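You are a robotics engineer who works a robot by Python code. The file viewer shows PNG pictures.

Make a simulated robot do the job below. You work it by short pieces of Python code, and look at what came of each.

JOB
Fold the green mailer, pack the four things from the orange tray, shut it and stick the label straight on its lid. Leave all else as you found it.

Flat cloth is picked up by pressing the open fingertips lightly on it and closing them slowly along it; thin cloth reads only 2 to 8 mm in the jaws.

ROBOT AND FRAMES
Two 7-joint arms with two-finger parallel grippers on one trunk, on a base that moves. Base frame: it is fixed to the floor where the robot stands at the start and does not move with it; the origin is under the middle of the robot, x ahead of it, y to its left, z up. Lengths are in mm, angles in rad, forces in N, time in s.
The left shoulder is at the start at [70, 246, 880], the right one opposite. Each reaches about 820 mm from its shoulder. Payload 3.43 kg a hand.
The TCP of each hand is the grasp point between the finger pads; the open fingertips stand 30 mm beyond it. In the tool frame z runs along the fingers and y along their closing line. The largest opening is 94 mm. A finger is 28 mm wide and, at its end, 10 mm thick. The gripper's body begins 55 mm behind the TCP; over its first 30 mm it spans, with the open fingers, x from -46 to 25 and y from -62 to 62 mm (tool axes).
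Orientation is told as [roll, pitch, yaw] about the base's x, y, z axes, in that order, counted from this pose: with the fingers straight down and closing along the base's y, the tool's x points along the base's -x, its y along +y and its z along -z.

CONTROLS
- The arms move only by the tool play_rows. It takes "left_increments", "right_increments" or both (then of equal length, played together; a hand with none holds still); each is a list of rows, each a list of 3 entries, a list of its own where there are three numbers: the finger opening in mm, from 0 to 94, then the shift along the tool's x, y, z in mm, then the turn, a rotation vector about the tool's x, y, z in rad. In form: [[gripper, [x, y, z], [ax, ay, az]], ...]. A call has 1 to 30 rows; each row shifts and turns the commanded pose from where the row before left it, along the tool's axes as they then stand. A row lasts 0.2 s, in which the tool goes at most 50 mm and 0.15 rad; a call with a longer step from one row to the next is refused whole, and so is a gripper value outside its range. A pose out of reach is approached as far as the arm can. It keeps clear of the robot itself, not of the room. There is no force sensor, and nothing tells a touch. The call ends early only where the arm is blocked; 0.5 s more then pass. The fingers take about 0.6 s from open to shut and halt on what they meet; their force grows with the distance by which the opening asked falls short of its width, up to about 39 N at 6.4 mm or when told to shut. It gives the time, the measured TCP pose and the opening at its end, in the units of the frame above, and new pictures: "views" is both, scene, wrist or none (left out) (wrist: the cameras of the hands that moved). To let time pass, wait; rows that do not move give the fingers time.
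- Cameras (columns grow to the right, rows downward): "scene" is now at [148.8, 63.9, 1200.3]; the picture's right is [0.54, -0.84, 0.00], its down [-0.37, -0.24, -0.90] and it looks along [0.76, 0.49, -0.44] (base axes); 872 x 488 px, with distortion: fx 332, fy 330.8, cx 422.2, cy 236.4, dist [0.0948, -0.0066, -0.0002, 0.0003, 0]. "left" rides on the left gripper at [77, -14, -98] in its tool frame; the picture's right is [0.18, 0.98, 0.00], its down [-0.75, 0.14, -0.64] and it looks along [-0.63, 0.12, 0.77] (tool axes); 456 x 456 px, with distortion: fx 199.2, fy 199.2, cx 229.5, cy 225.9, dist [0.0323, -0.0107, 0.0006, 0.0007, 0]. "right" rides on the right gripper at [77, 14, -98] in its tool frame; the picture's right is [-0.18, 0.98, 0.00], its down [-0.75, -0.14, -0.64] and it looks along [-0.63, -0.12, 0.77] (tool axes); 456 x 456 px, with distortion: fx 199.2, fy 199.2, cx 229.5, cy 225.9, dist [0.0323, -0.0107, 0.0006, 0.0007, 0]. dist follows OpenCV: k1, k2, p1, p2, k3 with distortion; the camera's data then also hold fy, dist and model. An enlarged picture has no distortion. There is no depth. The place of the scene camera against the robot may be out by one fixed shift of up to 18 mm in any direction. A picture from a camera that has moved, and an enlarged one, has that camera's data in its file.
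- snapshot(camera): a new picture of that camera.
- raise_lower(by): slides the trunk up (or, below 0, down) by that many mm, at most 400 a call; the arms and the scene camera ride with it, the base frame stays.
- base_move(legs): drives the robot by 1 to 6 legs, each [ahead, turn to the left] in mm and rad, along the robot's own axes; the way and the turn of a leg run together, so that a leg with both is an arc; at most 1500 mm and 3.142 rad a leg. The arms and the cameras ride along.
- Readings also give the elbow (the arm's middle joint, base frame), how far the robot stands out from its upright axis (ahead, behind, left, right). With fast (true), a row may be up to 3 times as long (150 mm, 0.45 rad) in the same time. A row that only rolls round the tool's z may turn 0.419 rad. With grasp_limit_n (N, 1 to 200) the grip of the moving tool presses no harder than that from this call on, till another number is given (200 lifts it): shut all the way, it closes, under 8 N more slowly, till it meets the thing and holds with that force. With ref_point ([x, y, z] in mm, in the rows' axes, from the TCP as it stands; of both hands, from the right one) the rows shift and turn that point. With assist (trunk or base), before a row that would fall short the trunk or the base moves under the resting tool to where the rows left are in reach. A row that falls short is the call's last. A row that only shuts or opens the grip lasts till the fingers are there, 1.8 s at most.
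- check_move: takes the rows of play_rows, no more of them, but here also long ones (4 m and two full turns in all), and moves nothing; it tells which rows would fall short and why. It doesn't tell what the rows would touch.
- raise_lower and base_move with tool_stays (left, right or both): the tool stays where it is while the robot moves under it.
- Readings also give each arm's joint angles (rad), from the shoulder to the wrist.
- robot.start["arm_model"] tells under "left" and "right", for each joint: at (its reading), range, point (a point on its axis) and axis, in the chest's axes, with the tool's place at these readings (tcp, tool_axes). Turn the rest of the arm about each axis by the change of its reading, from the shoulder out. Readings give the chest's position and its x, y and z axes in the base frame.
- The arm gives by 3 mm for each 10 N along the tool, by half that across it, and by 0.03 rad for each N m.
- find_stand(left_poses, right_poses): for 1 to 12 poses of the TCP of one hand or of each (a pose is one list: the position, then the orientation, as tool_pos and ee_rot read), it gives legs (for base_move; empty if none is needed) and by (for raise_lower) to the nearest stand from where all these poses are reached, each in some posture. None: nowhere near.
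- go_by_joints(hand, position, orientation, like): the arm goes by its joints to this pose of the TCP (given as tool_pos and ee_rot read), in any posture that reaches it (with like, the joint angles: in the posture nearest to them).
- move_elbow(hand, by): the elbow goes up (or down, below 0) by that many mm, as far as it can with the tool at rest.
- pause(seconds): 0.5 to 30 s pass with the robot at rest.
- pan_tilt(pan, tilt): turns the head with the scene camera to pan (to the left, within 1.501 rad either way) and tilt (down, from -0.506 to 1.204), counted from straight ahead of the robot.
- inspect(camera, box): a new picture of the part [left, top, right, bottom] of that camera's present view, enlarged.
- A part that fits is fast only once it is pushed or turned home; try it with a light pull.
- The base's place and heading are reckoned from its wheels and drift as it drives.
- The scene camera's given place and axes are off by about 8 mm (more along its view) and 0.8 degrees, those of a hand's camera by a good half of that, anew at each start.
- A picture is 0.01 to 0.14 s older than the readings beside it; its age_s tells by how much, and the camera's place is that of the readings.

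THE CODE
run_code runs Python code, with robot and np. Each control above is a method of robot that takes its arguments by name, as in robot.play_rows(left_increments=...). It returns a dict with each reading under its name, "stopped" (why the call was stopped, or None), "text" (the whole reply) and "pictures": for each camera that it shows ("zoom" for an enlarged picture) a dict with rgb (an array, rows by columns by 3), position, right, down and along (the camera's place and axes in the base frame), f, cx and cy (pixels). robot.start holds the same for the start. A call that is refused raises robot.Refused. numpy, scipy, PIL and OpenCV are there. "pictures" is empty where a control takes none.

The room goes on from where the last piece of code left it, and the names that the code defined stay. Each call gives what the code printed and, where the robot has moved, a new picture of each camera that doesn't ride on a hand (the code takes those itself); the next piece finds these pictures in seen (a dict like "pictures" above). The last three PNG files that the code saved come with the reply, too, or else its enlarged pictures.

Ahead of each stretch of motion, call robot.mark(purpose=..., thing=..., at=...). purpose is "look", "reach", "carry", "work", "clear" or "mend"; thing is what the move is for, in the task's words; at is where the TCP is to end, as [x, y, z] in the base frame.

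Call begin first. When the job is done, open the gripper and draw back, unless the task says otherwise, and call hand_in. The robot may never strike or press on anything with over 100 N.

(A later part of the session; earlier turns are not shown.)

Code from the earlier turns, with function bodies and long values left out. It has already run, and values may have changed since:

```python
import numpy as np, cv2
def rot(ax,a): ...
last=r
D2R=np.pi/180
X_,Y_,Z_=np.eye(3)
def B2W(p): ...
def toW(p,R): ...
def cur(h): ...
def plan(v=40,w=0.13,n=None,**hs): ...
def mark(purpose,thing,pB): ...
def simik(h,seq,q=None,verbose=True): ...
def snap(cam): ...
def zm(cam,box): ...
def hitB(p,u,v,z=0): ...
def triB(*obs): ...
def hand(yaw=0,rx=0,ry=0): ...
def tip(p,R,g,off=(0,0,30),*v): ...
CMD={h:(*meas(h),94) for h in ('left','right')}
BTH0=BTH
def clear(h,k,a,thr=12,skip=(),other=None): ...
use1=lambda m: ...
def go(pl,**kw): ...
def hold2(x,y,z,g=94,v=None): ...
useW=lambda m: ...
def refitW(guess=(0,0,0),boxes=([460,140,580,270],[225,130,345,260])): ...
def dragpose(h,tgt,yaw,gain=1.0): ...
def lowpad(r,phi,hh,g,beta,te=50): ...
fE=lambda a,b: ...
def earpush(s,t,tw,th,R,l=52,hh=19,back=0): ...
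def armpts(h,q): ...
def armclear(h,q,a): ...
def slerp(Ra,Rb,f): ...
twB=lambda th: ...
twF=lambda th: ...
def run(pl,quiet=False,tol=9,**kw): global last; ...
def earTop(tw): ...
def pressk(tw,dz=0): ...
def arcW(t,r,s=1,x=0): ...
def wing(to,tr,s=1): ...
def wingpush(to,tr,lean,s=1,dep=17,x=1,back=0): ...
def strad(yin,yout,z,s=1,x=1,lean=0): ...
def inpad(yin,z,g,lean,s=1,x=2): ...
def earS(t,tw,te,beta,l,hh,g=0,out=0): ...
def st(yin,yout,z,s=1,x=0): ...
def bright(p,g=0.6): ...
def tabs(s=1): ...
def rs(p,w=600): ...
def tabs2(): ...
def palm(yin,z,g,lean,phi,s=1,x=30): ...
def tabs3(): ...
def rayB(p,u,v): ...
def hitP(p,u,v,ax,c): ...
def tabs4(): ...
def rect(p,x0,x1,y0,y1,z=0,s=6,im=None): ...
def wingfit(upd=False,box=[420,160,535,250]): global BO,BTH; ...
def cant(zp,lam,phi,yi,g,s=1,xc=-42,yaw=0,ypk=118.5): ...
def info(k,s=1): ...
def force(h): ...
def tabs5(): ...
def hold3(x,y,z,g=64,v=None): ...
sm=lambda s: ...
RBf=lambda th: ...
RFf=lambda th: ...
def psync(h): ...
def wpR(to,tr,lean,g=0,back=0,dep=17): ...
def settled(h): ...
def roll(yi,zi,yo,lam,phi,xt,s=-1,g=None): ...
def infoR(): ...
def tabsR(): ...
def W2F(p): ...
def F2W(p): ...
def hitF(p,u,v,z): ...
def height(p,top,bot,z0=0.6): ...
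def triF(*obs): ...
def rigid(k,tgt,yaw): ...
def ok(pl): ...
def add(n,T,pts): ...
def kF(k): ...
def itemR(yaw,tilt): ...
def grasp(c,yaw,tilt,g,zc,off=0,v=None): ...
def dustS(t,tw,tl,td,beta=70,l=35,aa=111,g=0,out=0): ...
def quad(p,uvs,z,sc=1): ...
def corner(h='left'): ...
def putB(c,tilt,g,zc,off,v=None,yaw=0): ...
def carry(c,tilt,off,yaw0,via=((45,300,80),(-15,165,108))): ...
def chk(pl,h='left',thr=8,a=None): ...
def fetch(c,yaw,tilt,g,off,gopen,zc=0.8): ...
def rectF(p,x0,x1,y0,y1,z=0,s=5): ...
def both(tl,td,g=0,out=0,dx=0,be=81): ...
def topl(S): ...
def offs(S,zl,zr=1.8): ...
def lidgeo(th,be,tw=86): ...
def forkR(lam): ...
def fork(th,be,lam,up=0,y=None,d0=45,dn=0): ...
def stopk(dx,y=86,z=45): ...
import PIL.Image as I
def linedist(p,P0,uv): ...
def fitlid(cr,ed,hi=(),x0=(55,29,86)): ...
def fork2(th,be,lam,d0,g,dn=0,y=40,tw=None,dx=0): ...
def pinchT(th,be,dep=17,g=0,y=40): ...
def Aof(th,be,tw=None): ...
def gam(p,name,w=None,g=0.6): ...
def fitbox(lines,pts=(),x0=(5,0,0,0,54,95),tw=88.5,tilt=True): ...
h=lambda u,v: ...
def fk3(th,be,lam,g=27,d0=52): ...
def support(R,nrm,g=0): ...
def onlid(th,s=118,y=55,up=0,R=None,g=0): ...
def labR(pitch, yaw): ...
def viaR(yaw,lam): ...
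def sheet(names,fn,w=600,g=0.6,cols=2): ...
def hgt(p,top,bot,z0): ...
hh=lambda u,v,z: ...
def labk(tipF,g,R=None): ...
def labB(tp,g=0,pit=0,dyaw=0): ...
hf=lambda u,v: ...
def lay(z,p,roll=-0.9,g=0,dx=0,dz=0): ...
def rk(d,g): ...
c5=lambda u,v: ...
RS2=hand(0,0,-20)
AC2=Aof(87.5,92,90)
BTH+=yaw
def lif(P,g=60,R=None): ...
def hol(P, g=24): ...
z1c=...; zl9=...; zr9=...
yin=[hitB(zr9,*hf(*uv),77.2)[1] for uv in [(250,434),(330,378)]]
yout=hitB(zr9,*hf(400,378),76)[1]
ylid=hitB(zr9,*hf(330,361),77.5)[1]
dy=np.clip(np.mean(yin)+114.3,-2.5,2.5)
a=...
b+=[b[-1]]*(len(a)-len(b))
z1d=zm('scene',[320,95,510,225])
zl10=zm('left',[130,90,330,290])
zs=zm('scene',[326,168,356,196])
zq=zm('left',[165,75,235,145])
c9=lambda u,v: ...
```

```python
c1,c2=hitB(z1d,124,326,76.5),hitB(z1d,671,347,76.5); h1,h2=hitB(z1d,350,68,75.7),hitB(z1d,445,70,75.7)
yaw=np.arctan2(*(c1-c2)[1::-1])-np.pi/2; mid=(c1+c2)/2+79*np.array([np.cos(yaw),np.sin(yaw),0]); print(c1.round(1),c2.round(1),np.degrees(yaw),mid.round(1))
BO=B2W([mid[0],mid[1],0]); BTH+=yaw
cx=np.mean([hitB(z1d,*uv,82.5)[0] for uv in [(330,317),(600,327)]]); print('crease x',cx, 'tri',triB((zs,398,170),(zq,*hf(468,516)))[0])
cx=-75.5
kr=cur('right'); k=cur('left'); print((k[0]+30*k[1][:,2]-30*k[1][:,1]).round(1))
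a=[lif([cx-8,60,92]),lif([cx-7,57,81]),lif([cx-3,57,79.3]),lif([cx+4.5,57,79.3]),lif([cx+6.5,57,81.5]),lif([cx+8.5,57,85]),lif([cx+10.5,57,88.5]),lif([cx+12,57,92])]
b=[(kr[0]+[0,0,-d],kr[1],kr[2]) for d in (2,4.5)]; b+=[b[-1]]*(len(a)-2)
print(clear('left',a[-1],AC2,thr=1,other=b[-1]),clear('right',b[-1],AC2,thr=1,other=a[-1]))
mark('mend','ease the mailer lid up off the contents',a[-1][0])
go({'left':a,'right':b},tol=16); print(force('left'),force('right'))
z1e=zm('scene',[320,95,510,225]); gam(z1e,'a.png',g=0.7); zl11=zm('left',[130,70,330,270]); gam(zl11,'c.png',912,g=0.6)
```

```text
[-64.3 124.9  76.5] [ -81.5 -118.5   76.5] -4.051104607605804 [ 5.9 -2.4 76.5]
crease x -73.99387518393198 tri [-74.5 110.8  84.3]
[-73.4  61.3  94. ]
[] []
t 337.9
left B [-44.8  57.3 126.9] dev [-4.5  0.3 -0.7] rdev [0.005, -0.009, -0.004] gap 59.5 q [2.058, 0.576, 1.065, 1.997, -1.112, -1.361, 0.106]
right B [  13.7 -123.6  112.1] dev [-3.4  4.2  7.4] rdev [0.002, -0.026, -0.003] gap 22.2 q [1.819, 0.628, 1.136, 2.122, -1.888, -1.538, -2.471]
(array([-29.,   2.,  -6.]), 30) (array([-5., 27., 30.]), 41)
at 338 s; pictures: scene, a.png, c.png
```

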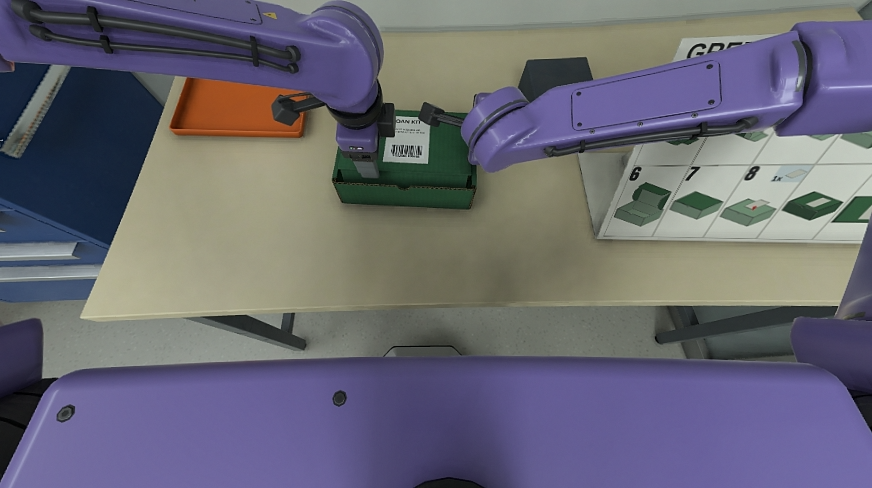

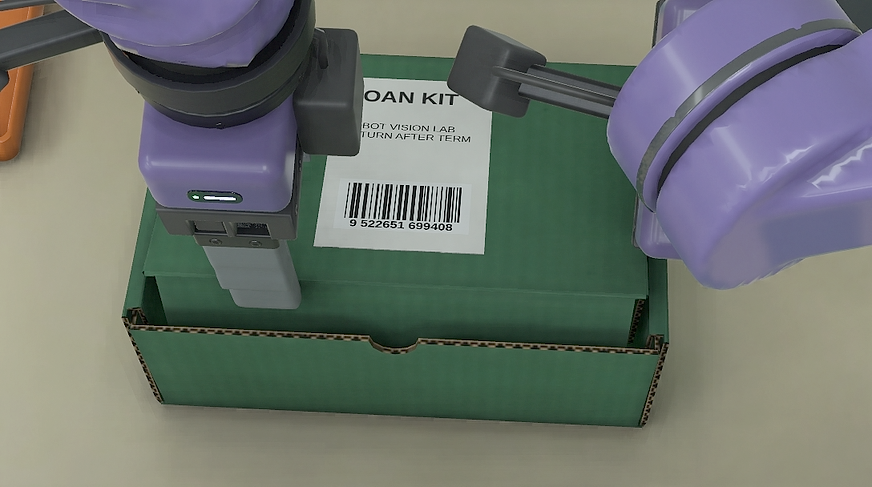

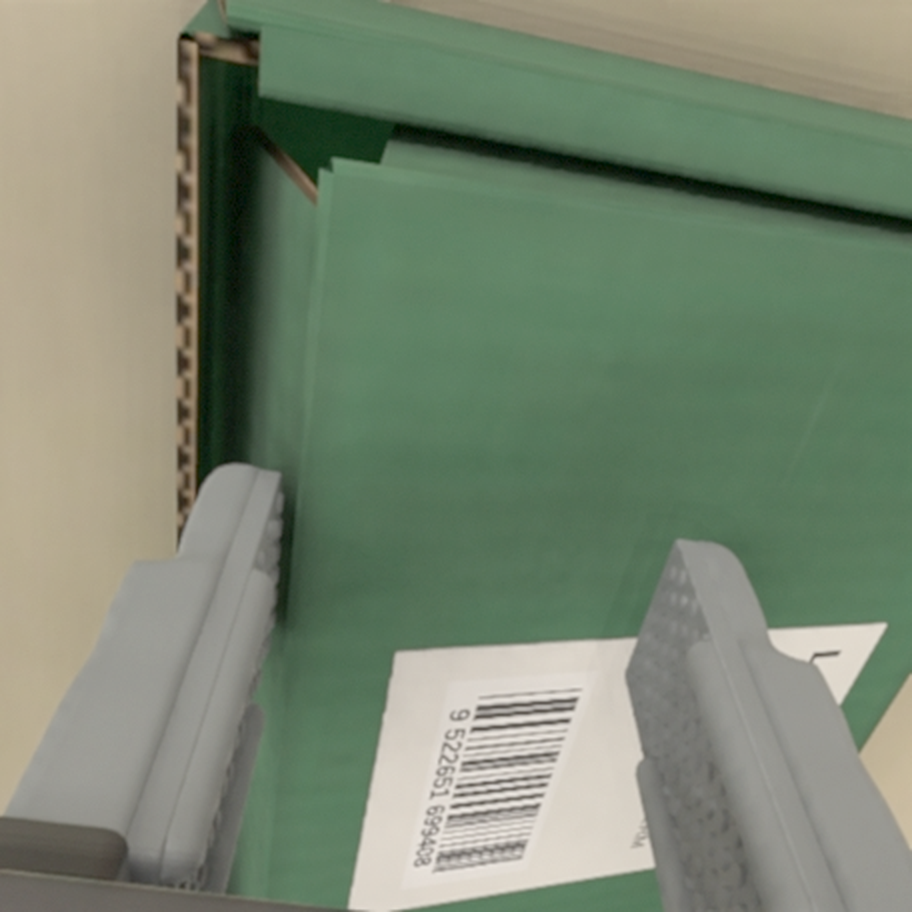

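```python
c1,c2=hitB(z1e,122.5,320,76.5),hitB(z1e,668,345,76.5)
yaw=np.arctan2(*(c1-c2)[1::-1])-np.pi/2; mid=(c1+c2)/2+79*np.array([np.cos(yaw),np.sin(yaw),0]); print(np.degrees(yaw),mid.round(1))
BO=B2W([mid[0],mid[1],0]); BTH+=yaw; print('box F',W2F(BO).round(0),np.degrees(BTH-BTH0))
k=cur('left'); kr=cur('right'); AC3=Aof(82,95,86)
wl=[(k[0]+[-15,0,1],k[1],60),(k[0]+[-12,-2,32],slerp(k[1],RS2,0.12),56),tip([40,25,128],slerp(k[1],RS2,0.55),46),tip([128,2,105],slerp(k[1],RS2,0.95),40),tip([146,-2,78],RS2,40),tip([148,-2,55],RS2,40)]
a=[(k[0]+[-13,0,0],k[1],60)]+plan(left=wl,v=36,w=0.145)['left'][1:]
krest=kF((np.array([72,-190,190.]),labR(46,-10),80))
b=[kr]+plan(right=[(kr[0]+[0,-3,24],kr[1],30),(kr[0]+[0,-45,58],kr[1],55),krest],n=7)['right']; b+=[b[-1]]*(len(a)-len(b))
pl={'left':a,'right':b}; good=ok(pl); Qr=simik('right',b)
cl=[clear('right',b_,AC3,thr=10,other=a_)+clear('left',a_,AC3,thr=12,other=b_) for a_,b_ in zip(a,b)]
for a_,b_,c,q in zip(a,b,cl,Qr): print((a_[0]+30*a_[1][:,2]).round(0),b_[0].round(0),c,armclear('right',q,AC3))
mind=min([int(s.split()[-1]) for c in cl for s in c if s.startswith('otherhand')]+[99]); print(good,mind)
```

```text
-0.5004989359174037 [ 1.5  0.6 76.5]
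box F [60. 39.  0.] -4.274564466015657
right maxerr 0.001 maxstep 0.07 q [ 2.    0.99  1.17  2.23 -1.74 -1.54 -2.74] elbowB [-237. -518.  377.]
[-49.  56.  98.] [  17. -128.  105.] ['f-/eBR 1', 'f-/lid 3', 'f-/dR 4', 'f-/oR 1', 'f-/iR 1', 'otherhand 28', 'f-/lid 11', 'f-/T 11', 'otherhand 28'] ('T', 110)
[-47.  53. 130.] [  17. -131.  125.] ['f-/lid 6', 'f-/dR 7', 'f-/oR 10', 'f-/iR 10', 'otherhand 32'] ('board', 123)
[-37.  49. 130.] [  17. -139.  140.] ['otherhand 28', 'otherhand 28'] ('board', 128)
[-19.  43. 130.] [  17. -156.  153.] [] ('board', 130)
[  3.  36. 129.] [  17. -175.  164.] [] ('board', 131)
[ 25.  30. 129.] [  19. -192.  173.] [] ('board', 132)
[ 44.  24. 128.] [  23. -209.  182.] [] ('board', 129)
[ 63.  18. 126.] [  29. -228.  190.] [] ('board', 124)
[ 83.  13. 122.] [  29. -228.  190.] [] ('board', 124)
[102.   8. 116.] [  29. -228.  190.] [] ('board', 124)
[121.   4. 108.] [  29. -228.  190.] [] ('board', 124)
[142.  -1.  89.] [  29. -228.  190.] [] ('board', 124)
[148.  -2.  55.] [  29. -228.  190.] [] ('board', 124)
True 28
at 338 s; pictures: scene
```

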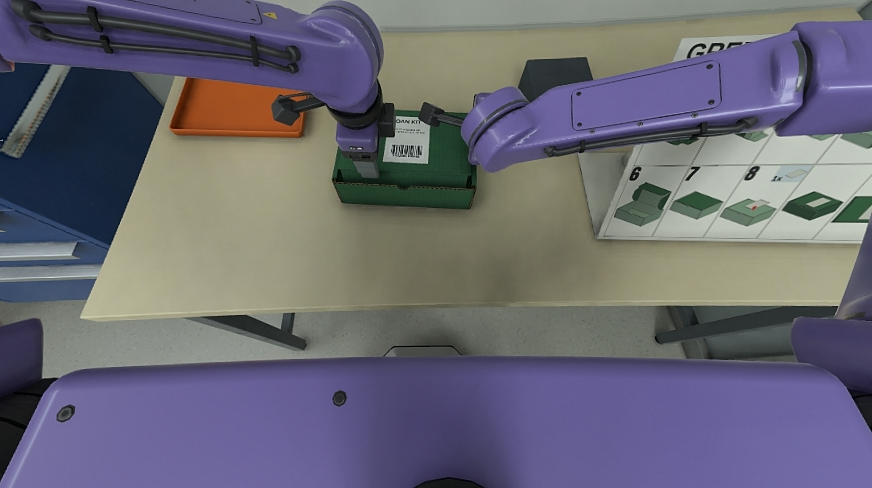

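```python
a[0]=(a[0][0]+[-4,0,0],*a[0][1:]); a[1]=(a[1][0]+[-5,0,-2],*a[1][1:])
mark('mend','settle the contents so the lid can go fully down',a[-1][0])
go({'left':a,'right':b},tol=12)
z1f=zm('scene',[320,95,510,225]); gam(z1f,'a.png',g=0.7)
```

```text
Traceback (most recent call last):
  File "code256", line 4, in <module>
    go({'left':a,'right':b},tol=12)
    ~~^^^^^^^^^^^^^^^^^^^^^^^^^^^^^
  File "code49", line 13, in go
    if not run(pl,**kw): raise RuntimeError('stopped')
           ~~~^^^^^^^^^
  File "code72", line 9, in run
    last=robot.play_rows(**args,**kw)
Refused: row 2 steps farther than a row can; nothing moved
at 338 s; pictures: scene
```

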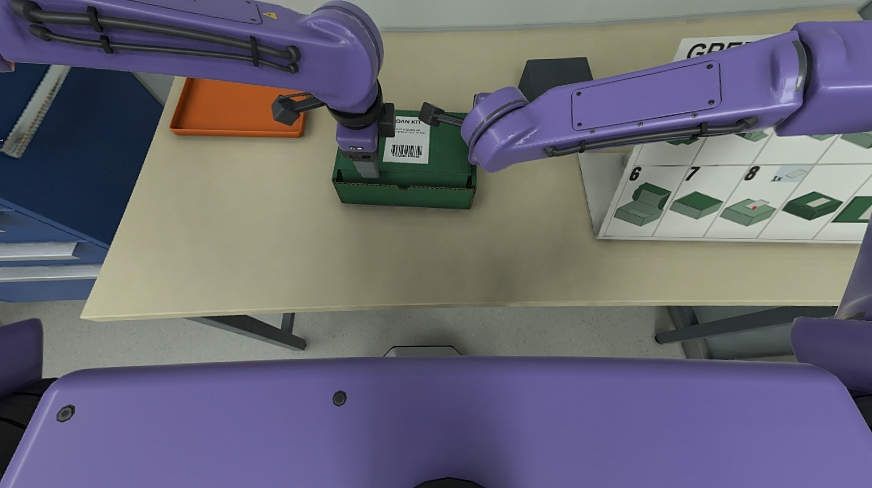

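```python
mid_=((a[0][0]+a[1][0])/2+[-1,0,3],slerp(a[0][1],a[1][1],0.4),59)
a=[a[0],mid_]+a[1:]; b=b+[b[-1]]
print([clear('right',b_,AC3,thr=1,other=a_) for a_,b_ in zip(a[:5],b[:5])])
go({'left':a,'right':b},tol=12)
z1f=zm('scene',[320,95,510,225]); gam(z1f,'a.png',g=0.7)
```

```text
[['f-/eBR 1', 'f-/iR 1'], [], [], [], []]
t 342.2
left B [136.6  -1.6  85.1] dev [-1.1  0.4  1.9] rdev [-0.002, -0.013, 0.001] gap 40.7 q [1.888, 0.061, 0.888, 1.157, -0.997, -1.068, 1.243]
right B [  27.1 -226.5  186. ] dev [-1.8  1.3 -3.5] rdev [0.0, -0.008, -0.004] gap 79.6 q [2.002, 0.99, 1.162, 2.246, -1.752, -1.543, -2.714]
at 342 s; pictures: scene, a.png
```

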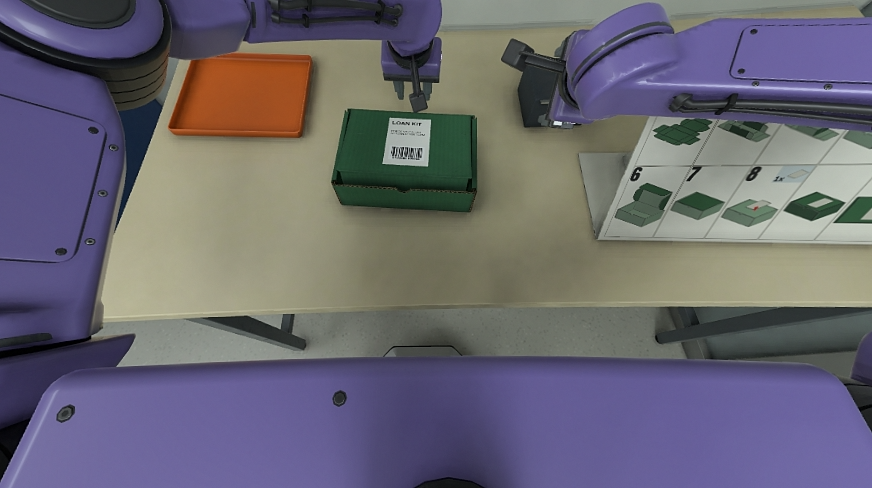

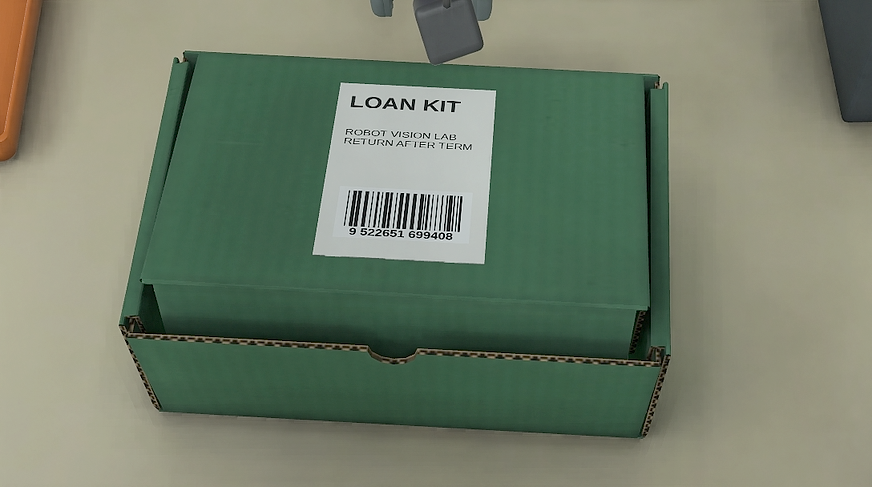

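```python
stroke=[tip([26,-2,58],RS2,40)]*2
print(ok({'left':stroke}),[x for x in clear('left',stroke[0],AC3,thr=40,other=cur('right')) if 'other' in x])
mark('mend','settle the contents so the lid can go fully down',stroke[0][0])
t_0=last['t']; r=run({'left':stroke},fast=True,tol=12); print(r,last['t']-t_0)
z1g=zm('scene',[300,120,520,265]); gam(z1g,'a.png',g=0.7)
```

```text
True ['otherhand 49']
t 343.2
left B [15.5 -3.9 87.4] dev [-0.2 -1.9  1.2] rdev [-0.002, -0.014, -0.0] gap 40.7 q [2.154, 0.168, 0.808, 1.766, -1.203, -0.937, 1.656]
right B [  27.1 -226.9  187.1] dev [-1.8  0.9 -2.4] rdev [0.0, -0.008, -0.004] gap 79.6 q [2.0, 0.988, 1.161, 2.246, -1.758, -1.541, -2.712]
True 1.0
at 343 s; pictures: scene, a.png
```

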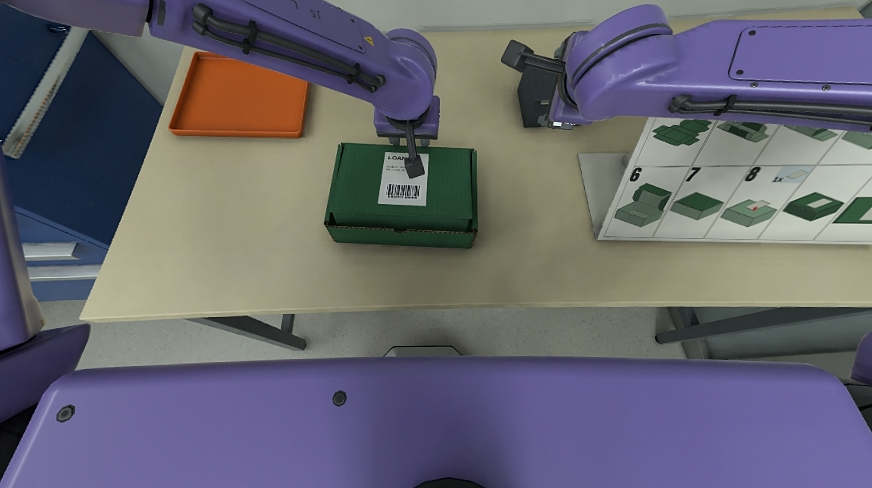

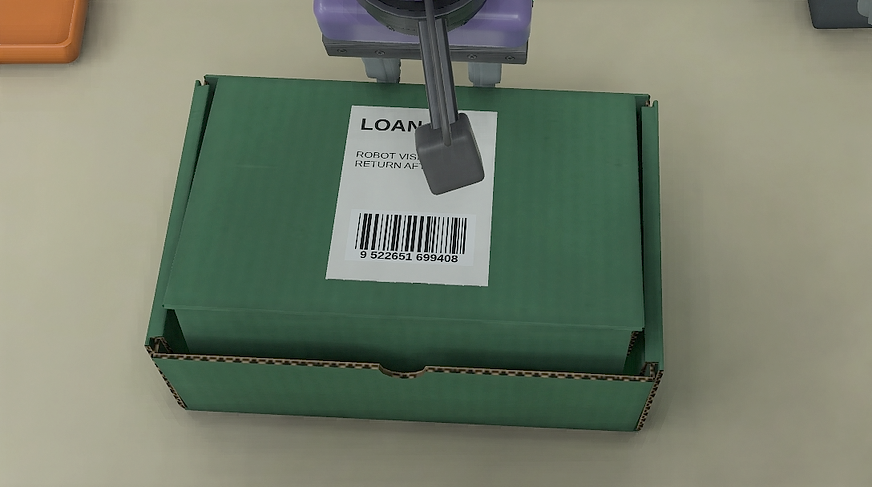

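```python
cs=np.array([hitB(z1g,*uv,z) for uv,z in [((147,346),76.5),((662,372),76.5),((656,101),76.5),((197,81),76.5)]]); print(cs.round(1))
ctr=cs.mean(0); yaw=np.mean([np.arctan2(*(cs[3]-cs[0])[1::-1]),np.arctan2(*(cs[2]-cs[1])[1::-1]),np.arctan2(*(cs[0]-cs[1])[1::-1])-np.pi/2,np.arctan2(*(cs[3]-cs[2])[1::-1])-np.pi/2]); print(ctr.round(1),np.degrees(yaw))
BO=B2W([ctr[0],ctr[1],0]); BTH+=yaw
k=cur('left'); t0=k[0]+30*k[1][:,2]; print(t0.round(1),W2F(BO).round(0))
RV3=hand(-8,0,0)
wl=[tip(t0+[5,0,36],k[1],40),tip([65,0,112],slerp(k[1],RV3,0.4),38),tip([0,0,116],slerp(k[1],RV3,0.9),34),tip([-26,0,103],RV3,34)]
a=plan(left=wl,v=36)['left']+[tip([x,0,z],RV3,34) for x,z in ((-28,94),(-29.5,86),(-31,79),(-32,73),(-33,69),(-33,69))]
good=ok({'left':a}); cl=[clear('left',k_,AC3,thr=12,other=cur('right')) for k_ in a]
for k_,c in zip(a[:7],cl): print((k_[0]+30*k_[1][:,2]).round(0),c)
mind=min([int(s.split()[-1]) for c in cl for s in c if s.startswith('otherhand')]+[99]); print(good,mind)
if good and mind>=25:
    mark('mend','press the mailer lid fully shut',a[-1][0])
    go({'left':a},tol=18); print(force('left'))
    z1h=zm('scene',[300,120,520,265]); gam(z1h,'a.png',g=0.7); pl10=snap('left'); gam(pl10,'c.png',912,g=0.7)
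```

```text
[[-158.   121.    76.5]
 [-158.8 -122.5   76.5]
 [  -0.  -122.4   76.5]
 [  -0.2  121.4   76.5]]
[-79.3  -0.6  76.5] 0.007905501572213635
[105.3  -1.4  58. ] [-19.  45.   0.]
[110.  -1.  93.] []
[ 82.  -0. 109.] []
[ 43.  -0. 114.] []
[  6.  -0. 116.] []
[-26.   0. 103.] ['f-/lid 12']
[-28.   0.  94.] ['f+/lid 3', 'f-/lid 3']
[-30.   0.  86.] ['f+/lid 0', 'f-/lid 0']
True 99
t 345.8
left B [-32.9   1.5 103. ] dev [0.1 1.5 4. ] rdev [0.002, -0.023, -0.003] gap 33.9 q [2.22, 0.304, 0.92, 2.019, -0.824, -1.143, 1.489]
right B [ 105.1 -225.8  187.9] dev [-3.1  1.4 -1.6] rdev [0.001, -0.011, -0.003] gap 79.6 q [2.002, 0.99, 1.162, 2.246, -1.754, -1.543, -2.712]
(array([ 1., 10., 13.]), 17)
at 346 s; pictures: scene, a.png, c.png
```

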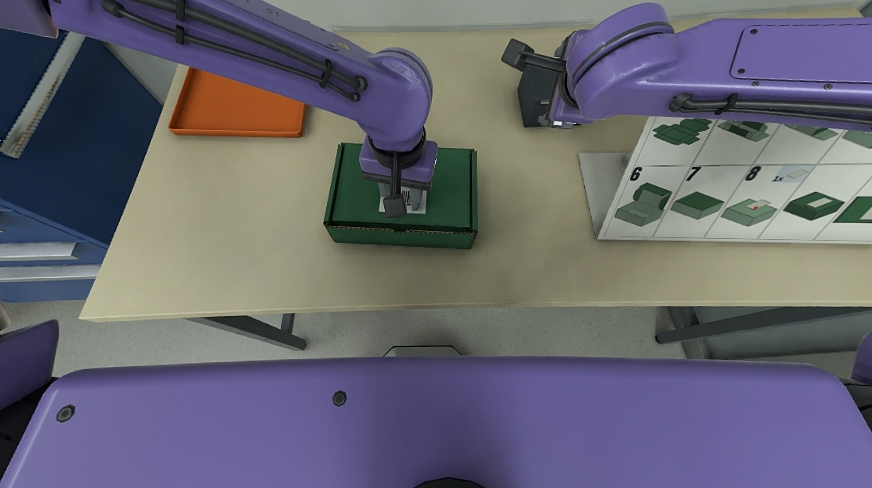

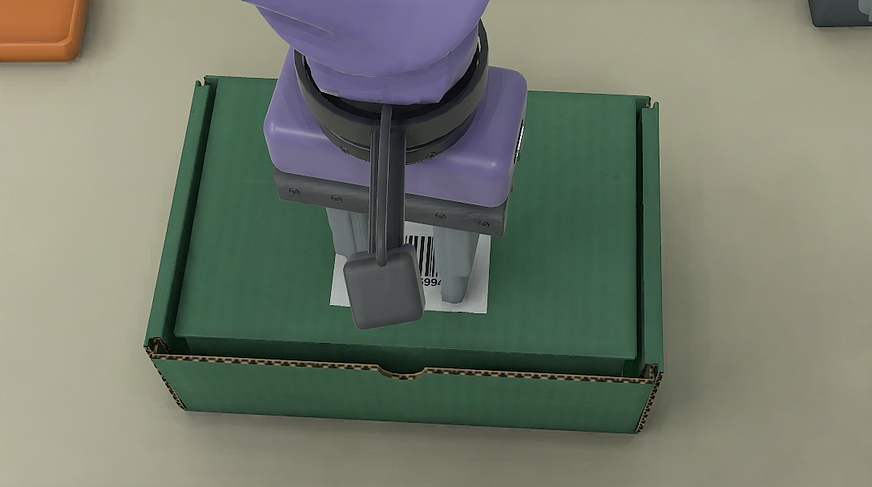

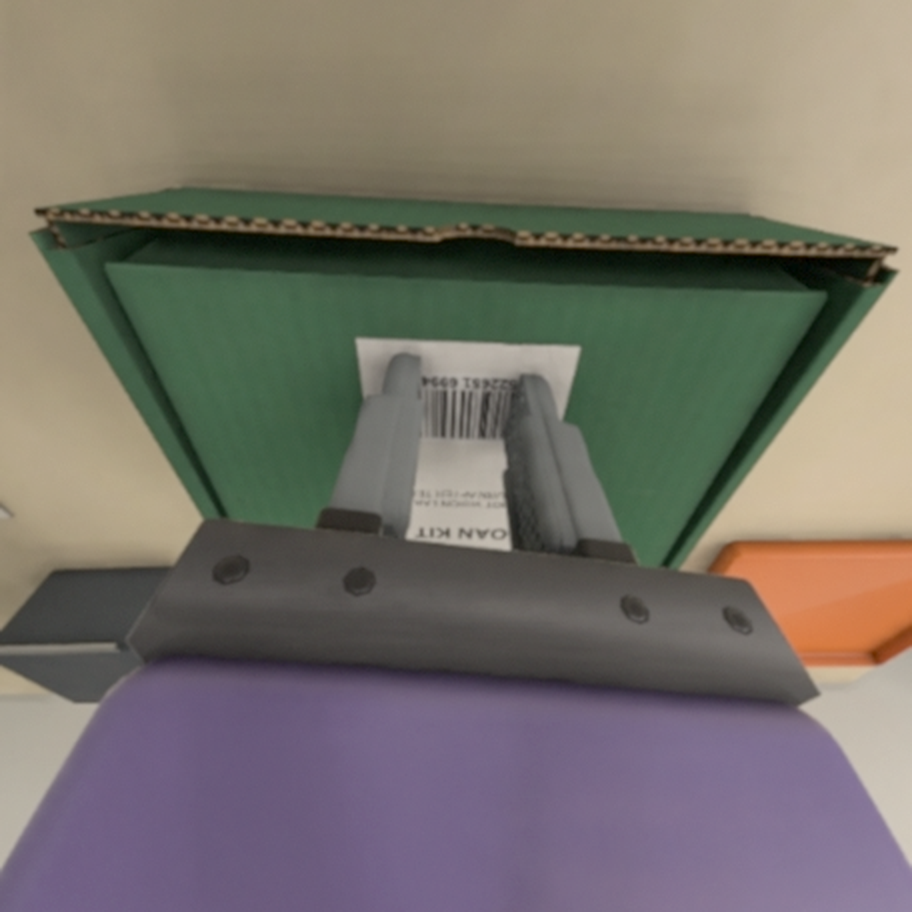

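```python
print('wall top out',hitB(z1h,260,364,74.8).round(1),'hinge',hitB(z1h,250,77,75.7).round(1),'crease',hitB(z1h,250,341,72.5).round(1))
RQ=rot(Y_,-10*D2R)@hand(-90)
def sq(z,g=60,x=-57.0,y=64):   # z: height of the far pad corner at gap 60
    c=RQ[:,1]; mid=np.array([x,y,z-30*c[2]]); return (mid-30*RQ[:,2],RQ,g)
k=cur('left')
wl=[(k[0]+[0,2,22],k[1],38),(sq(104)[0]+[8,-25,0],slerp(k[1],RQ,0.55),52),sq(96,64),sq(80,64)]
a=plan(left=wl,v=26,w=0.145)['left']+[sq(72,62),sq(66,60),sq(66,54),sq(66.5,48),sq(67,44),sq(67,44)]
good=ok({'left':a}); AC4=Aof(91,85,87); AC4['F']=86
for k_ in a: print((k_[0]+30*k_[1][:,2]).round(0),round(k_[2]),clear('left',k_,AC4,thr=7,other=cur('right')))
print(good, 'near pad',(sq(72,62)[0]+30*RQ[:,2]-31*RQ[:,1]).round(1))
```

```text
wall top out [-85.6  67.1  74.8] hinge [82.7 94.2 75.7] crease [-72.6  74.   72.5]
[-33.   2.  91.] 38 []
[-34.   7.  94.] 41 []
[-37.  14.  96.] 43 []
[-42.  21.  97.] 46 []
[-46.  29.  98.] 48 []
[-50.  36.  98.] 50 []
[-52.  42.  98.] 53 []
[-54.  49.  98.] 55 []
[-55.  56.  97.] 58 []
[-57.  61.  95.] 61 []
[-57.  64.  92.] 63 []
[-57.  64.  75.] 64 []
[-57.  64.  67.] 62 ['f+/lid 1']
[-57.  64.  61.] 60 ['f+/lid 0', 'f-/F 6']
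[-57.  64.  61.] 54 ['f+/lid 0', 'f-/F 3']
[-57.  64.  61.] 48 ['f+/lid 0', 'f-/F 0']
[-57.  64.  62.] 44 ['f+/lid 0', 'f-/F 0']
[-57.  64.  62.] 44 ['f+/lid 0', 'f-/F 0']
True near pad [-87.5  64.   61.4]
at 346 s; pictures: scene
```

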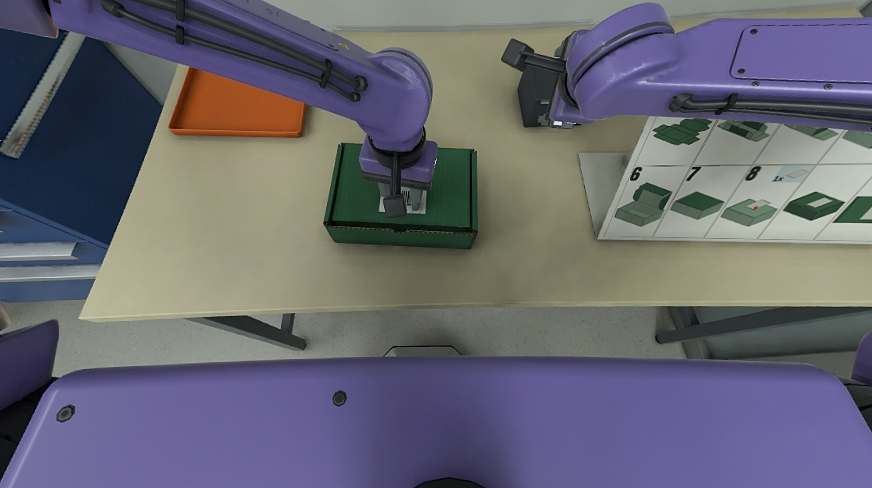

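```python
wl=[(k[0]+[0,2,22],k[1],38),(sq(104)[0]+[8,-25,0],slerp(k[1],RQ,0.55),54),sq(96,66),sq(80,66)]
a=plan(left=wl,v=26,w=0.145)['left']+[sq(72,66),sq(66,66),sq(66,57),sq(67,47),sq(67,47)]
mark('mend','square the walls of the shut mailer',a[-1][0])
go({'left':a},tol=16); print(force('left'))
z1i=zm('scene',[300,120,520,265]); gam(z1i,'a.png',g=0.7); zl12=zm('left',[130,60,330,260]); gam(zl12,'c.png',912,g=0.6)
```

```text
t 349.9
left B [-63.6  65.8  97.7] dev [-1.4  1.8  6.3] rdev [0.003, -0.038, -0.007] gap 51.3 q [2.093, 0.679, 1.007, 2.351, -1.278, -1.335, 0.361]
right B [ 104.7 -225.2  188.2] dev [-3.4  2.  -1.3] rdev [0.001, -0.011, -0.003] gap 79.6 q [2.004, 0.99, 1.162, 2.246, -1.751, -1.545, -2.714]
(array([-4., 12., 21.]), 25)
at 350 s; pictures: scene, a.png, c.png
```

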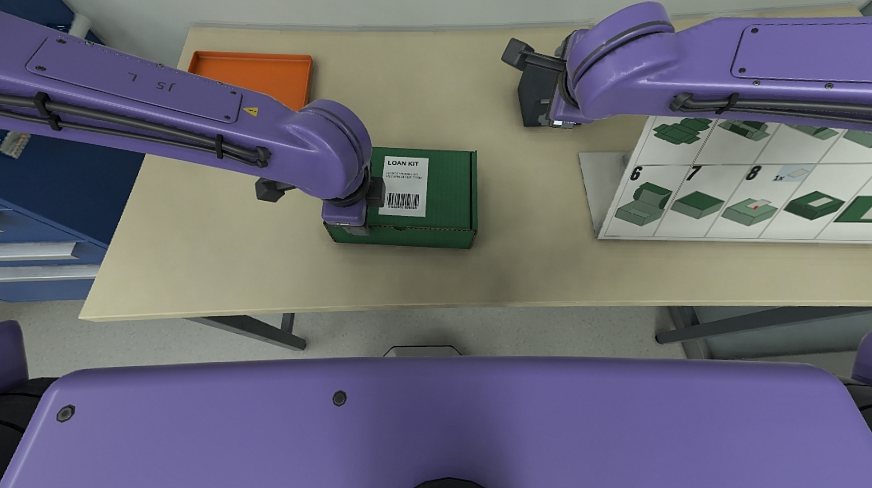

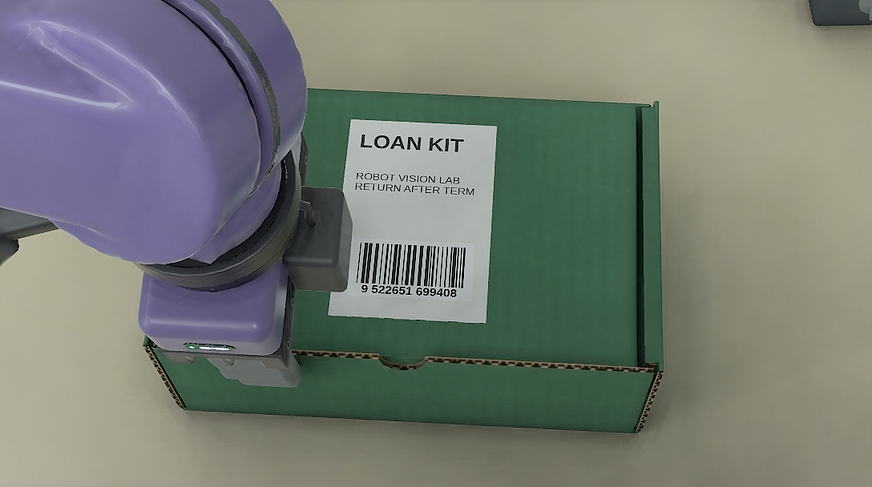

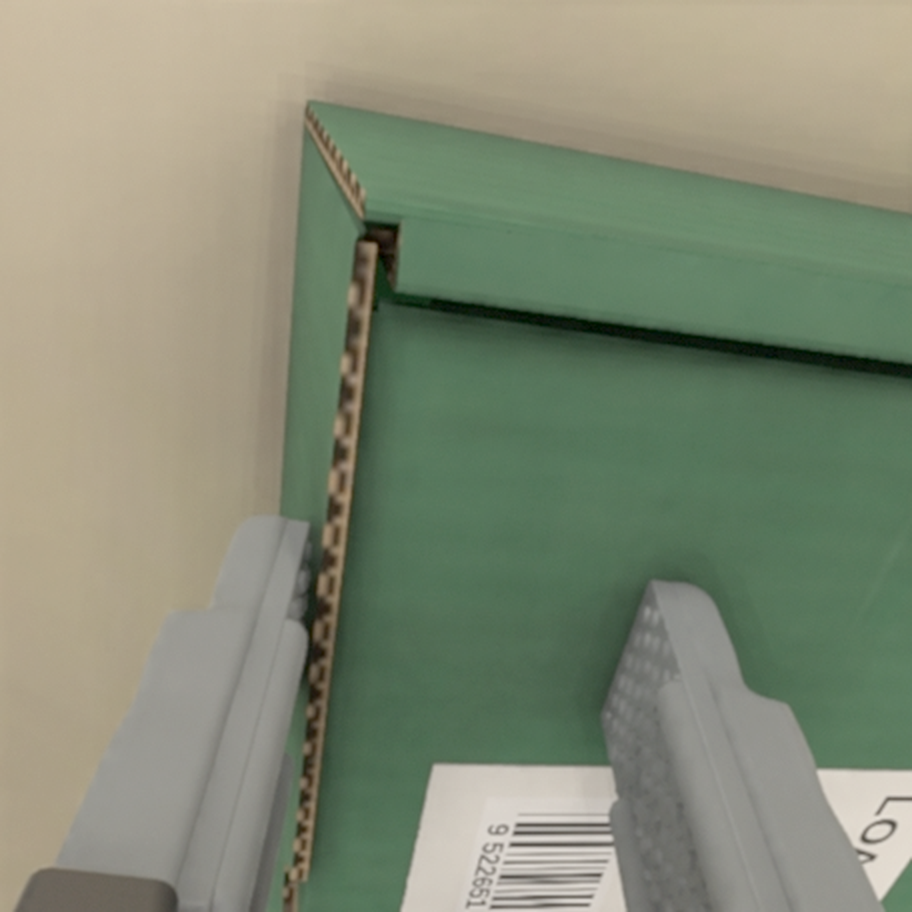

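```python
a=[sq(70.5,52),sq(77,52,x=-59),sq(86,64,x=-60)]
kend=(np.array([-15,250,200.]),rot(X_,-10*D2R)@RQ,85)
sv=dict(CMD); CMD['left']=(*toW(*a[-1][:2]),a[-1][2])
a2=plan(left=[sq(120,76,x=-58,y=80),(np.array([-40,160,180.]),slerp(RQ,kend[1],0.5),85),kend],v=38)['left']; CMD.update(sv)
a+=a2; print(ok({'left':a}),[ (k_[0].round(0).tolist()) for k_ in a])
mark('clear','green mailer',a[-1][0])
go({'left':a},tol=12)
robot.pause(seconds=2)
zf=zm('scene',[300,120,520,265]); gam(zf,'a.png',g=0.7); plf=snap('left'); gam(plf,'c.png',912,g=0.7)
```

```text
True [[-62.0, 64.0, 95.0], [-64.0, 64.0, 101.0], [-65.0, 64.0, 110.0], [-63.0, 80.0, 144.0], [-56.0, 108.0, 162.0], [-45.0, 144.0, 175.0], [-35.0, 179.0, 186.0], [-25.0, 214.0, 194.0], [-15.0, 250.0, 200.0]]
t 352.7
left B [-15.3 252.  198.9] dev [-0.3  2.  -1.1] rdev [0.009, -0.006, -0.005] gap 85.0 q [2.33, 1.4, 1.002, 2.19, -0.846, -1.684, -0.351]
right B [ 106.4 -226.   187.6] dev [-1.7  1.2 -1.9] rdev [0.001, -0.007, -0.004] gap 79.6 q [2.004, 0.99, 1.162, 2.246, -1.751, -1.545, -2.714]
at 355 s; pictures: scene, a.png, c.png
```

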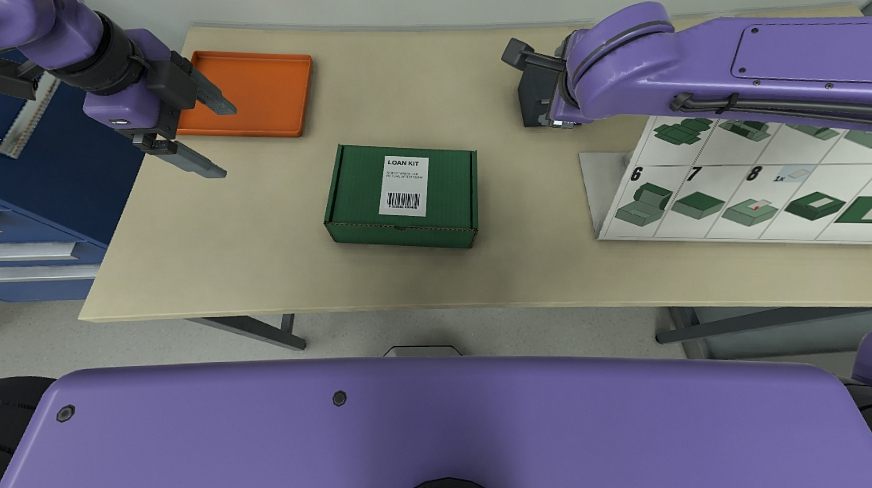

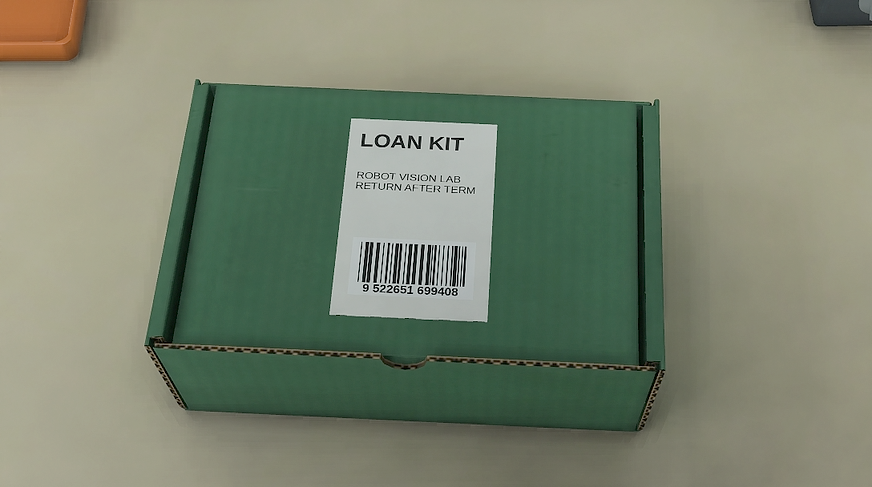

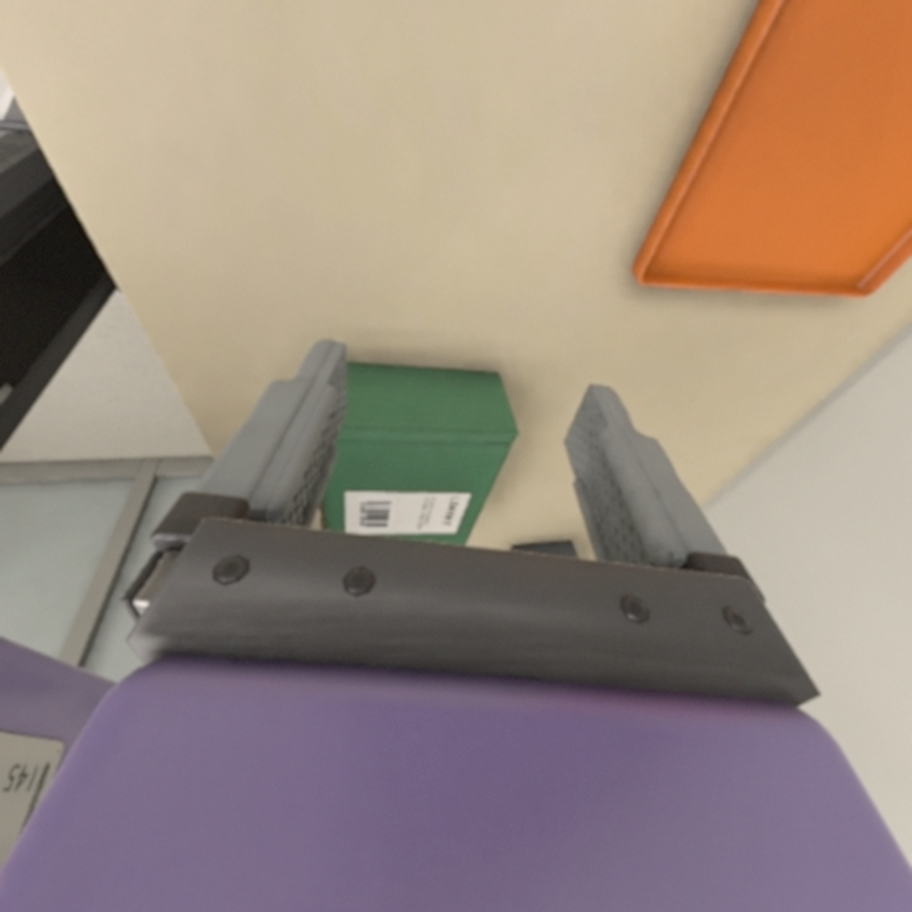

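```python
Lc=[hitB(zf,*uv,z) for uv,z in [((329,314),73.3),((487,322.5),73.3),((497.5,125),75.6),((350.5,118.5),75.6)]]; print(np.round(Lc,1))
Bc=[hitB(zf,*uv,76.5) for uv in [(147,345),(663,371),(656,100),(197,80)]]
ang=lambda c: np.degrees(np.mean([np.arctan2(*(c[3]-c[0])[1::-1]),np.arctan2(*(c[2]-c[1])[1::-1]),np.arctan2(*(c[0]-c[1])[1::-1])-np.pi/2,np.arctan2(*(c[3]-c[2])[1::-1])-np.pi/2]))
print('label vs box deg',round(ang(Lc)-ang(Bc),2),'centre offset',(np.mean(Lc,0)-np.mean(Bc,0)).round(1))
zz=zm('left',[150,175,270,285]); gam(zz,'a.png',912,g=0.7)
zd=zm('scene',[500,45,620,140]); gam(zd,'b.png',g=0.8)
print('disp corner now',hitF(zd,*[float(v) for v in (0,0)],0).round(0) is not None)
```

```text
[[-56.3  37.7  73.3]
 [-56.9 -38.5  73.3]
 [ 58.3 -38.7  75.6]
 [ 58.3  38.1  75.6]]
label vs box deg -0.13 centre offset [ 1.4 -0.1 -2.1]
disp corner now True
at 355 s; pictures: a.png, b.png
```

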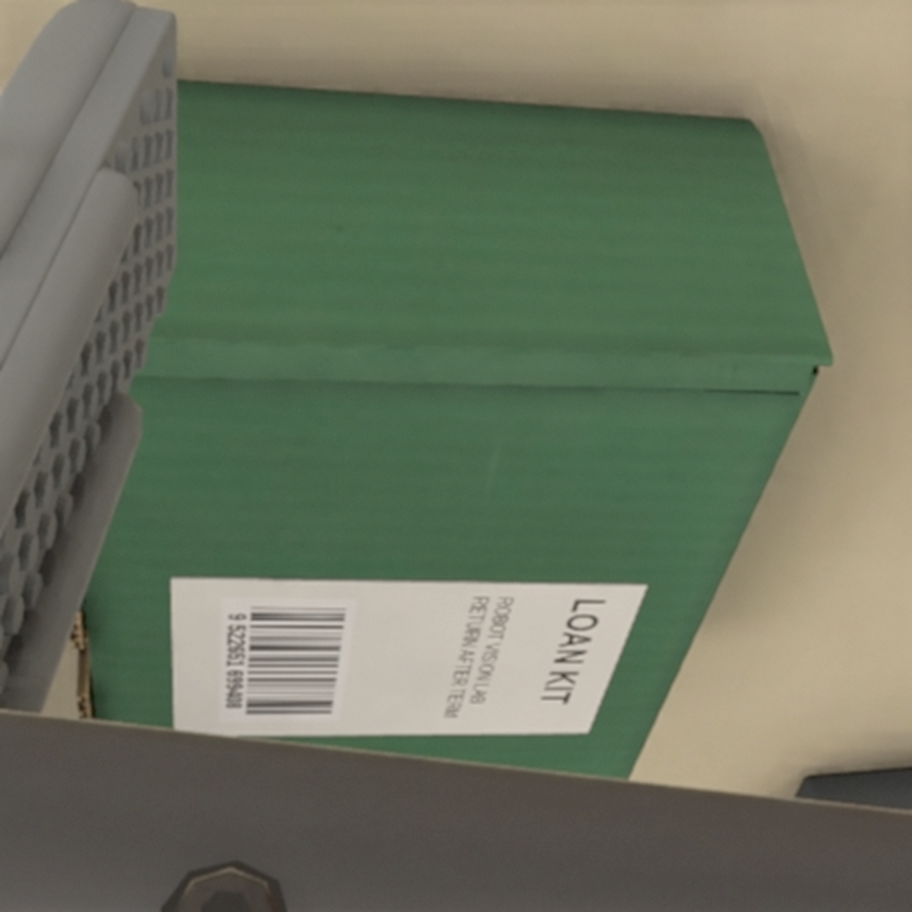

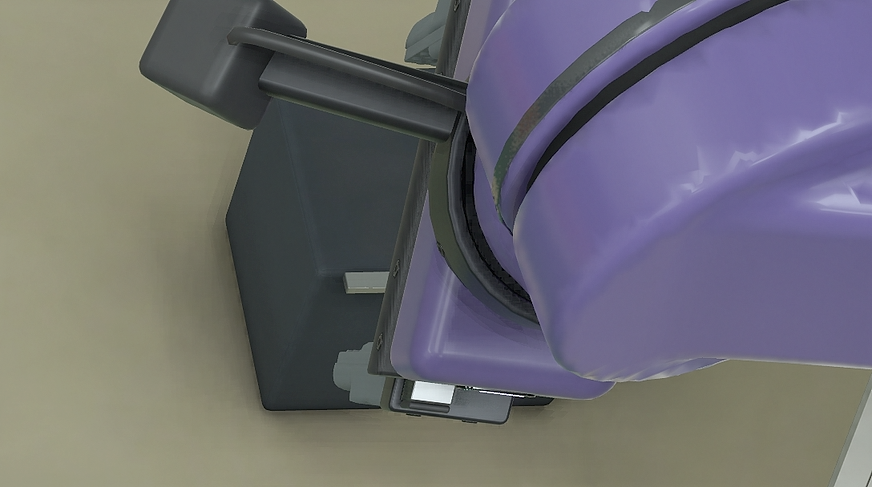

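Request:
hand_in()

```text
Handed in.
```

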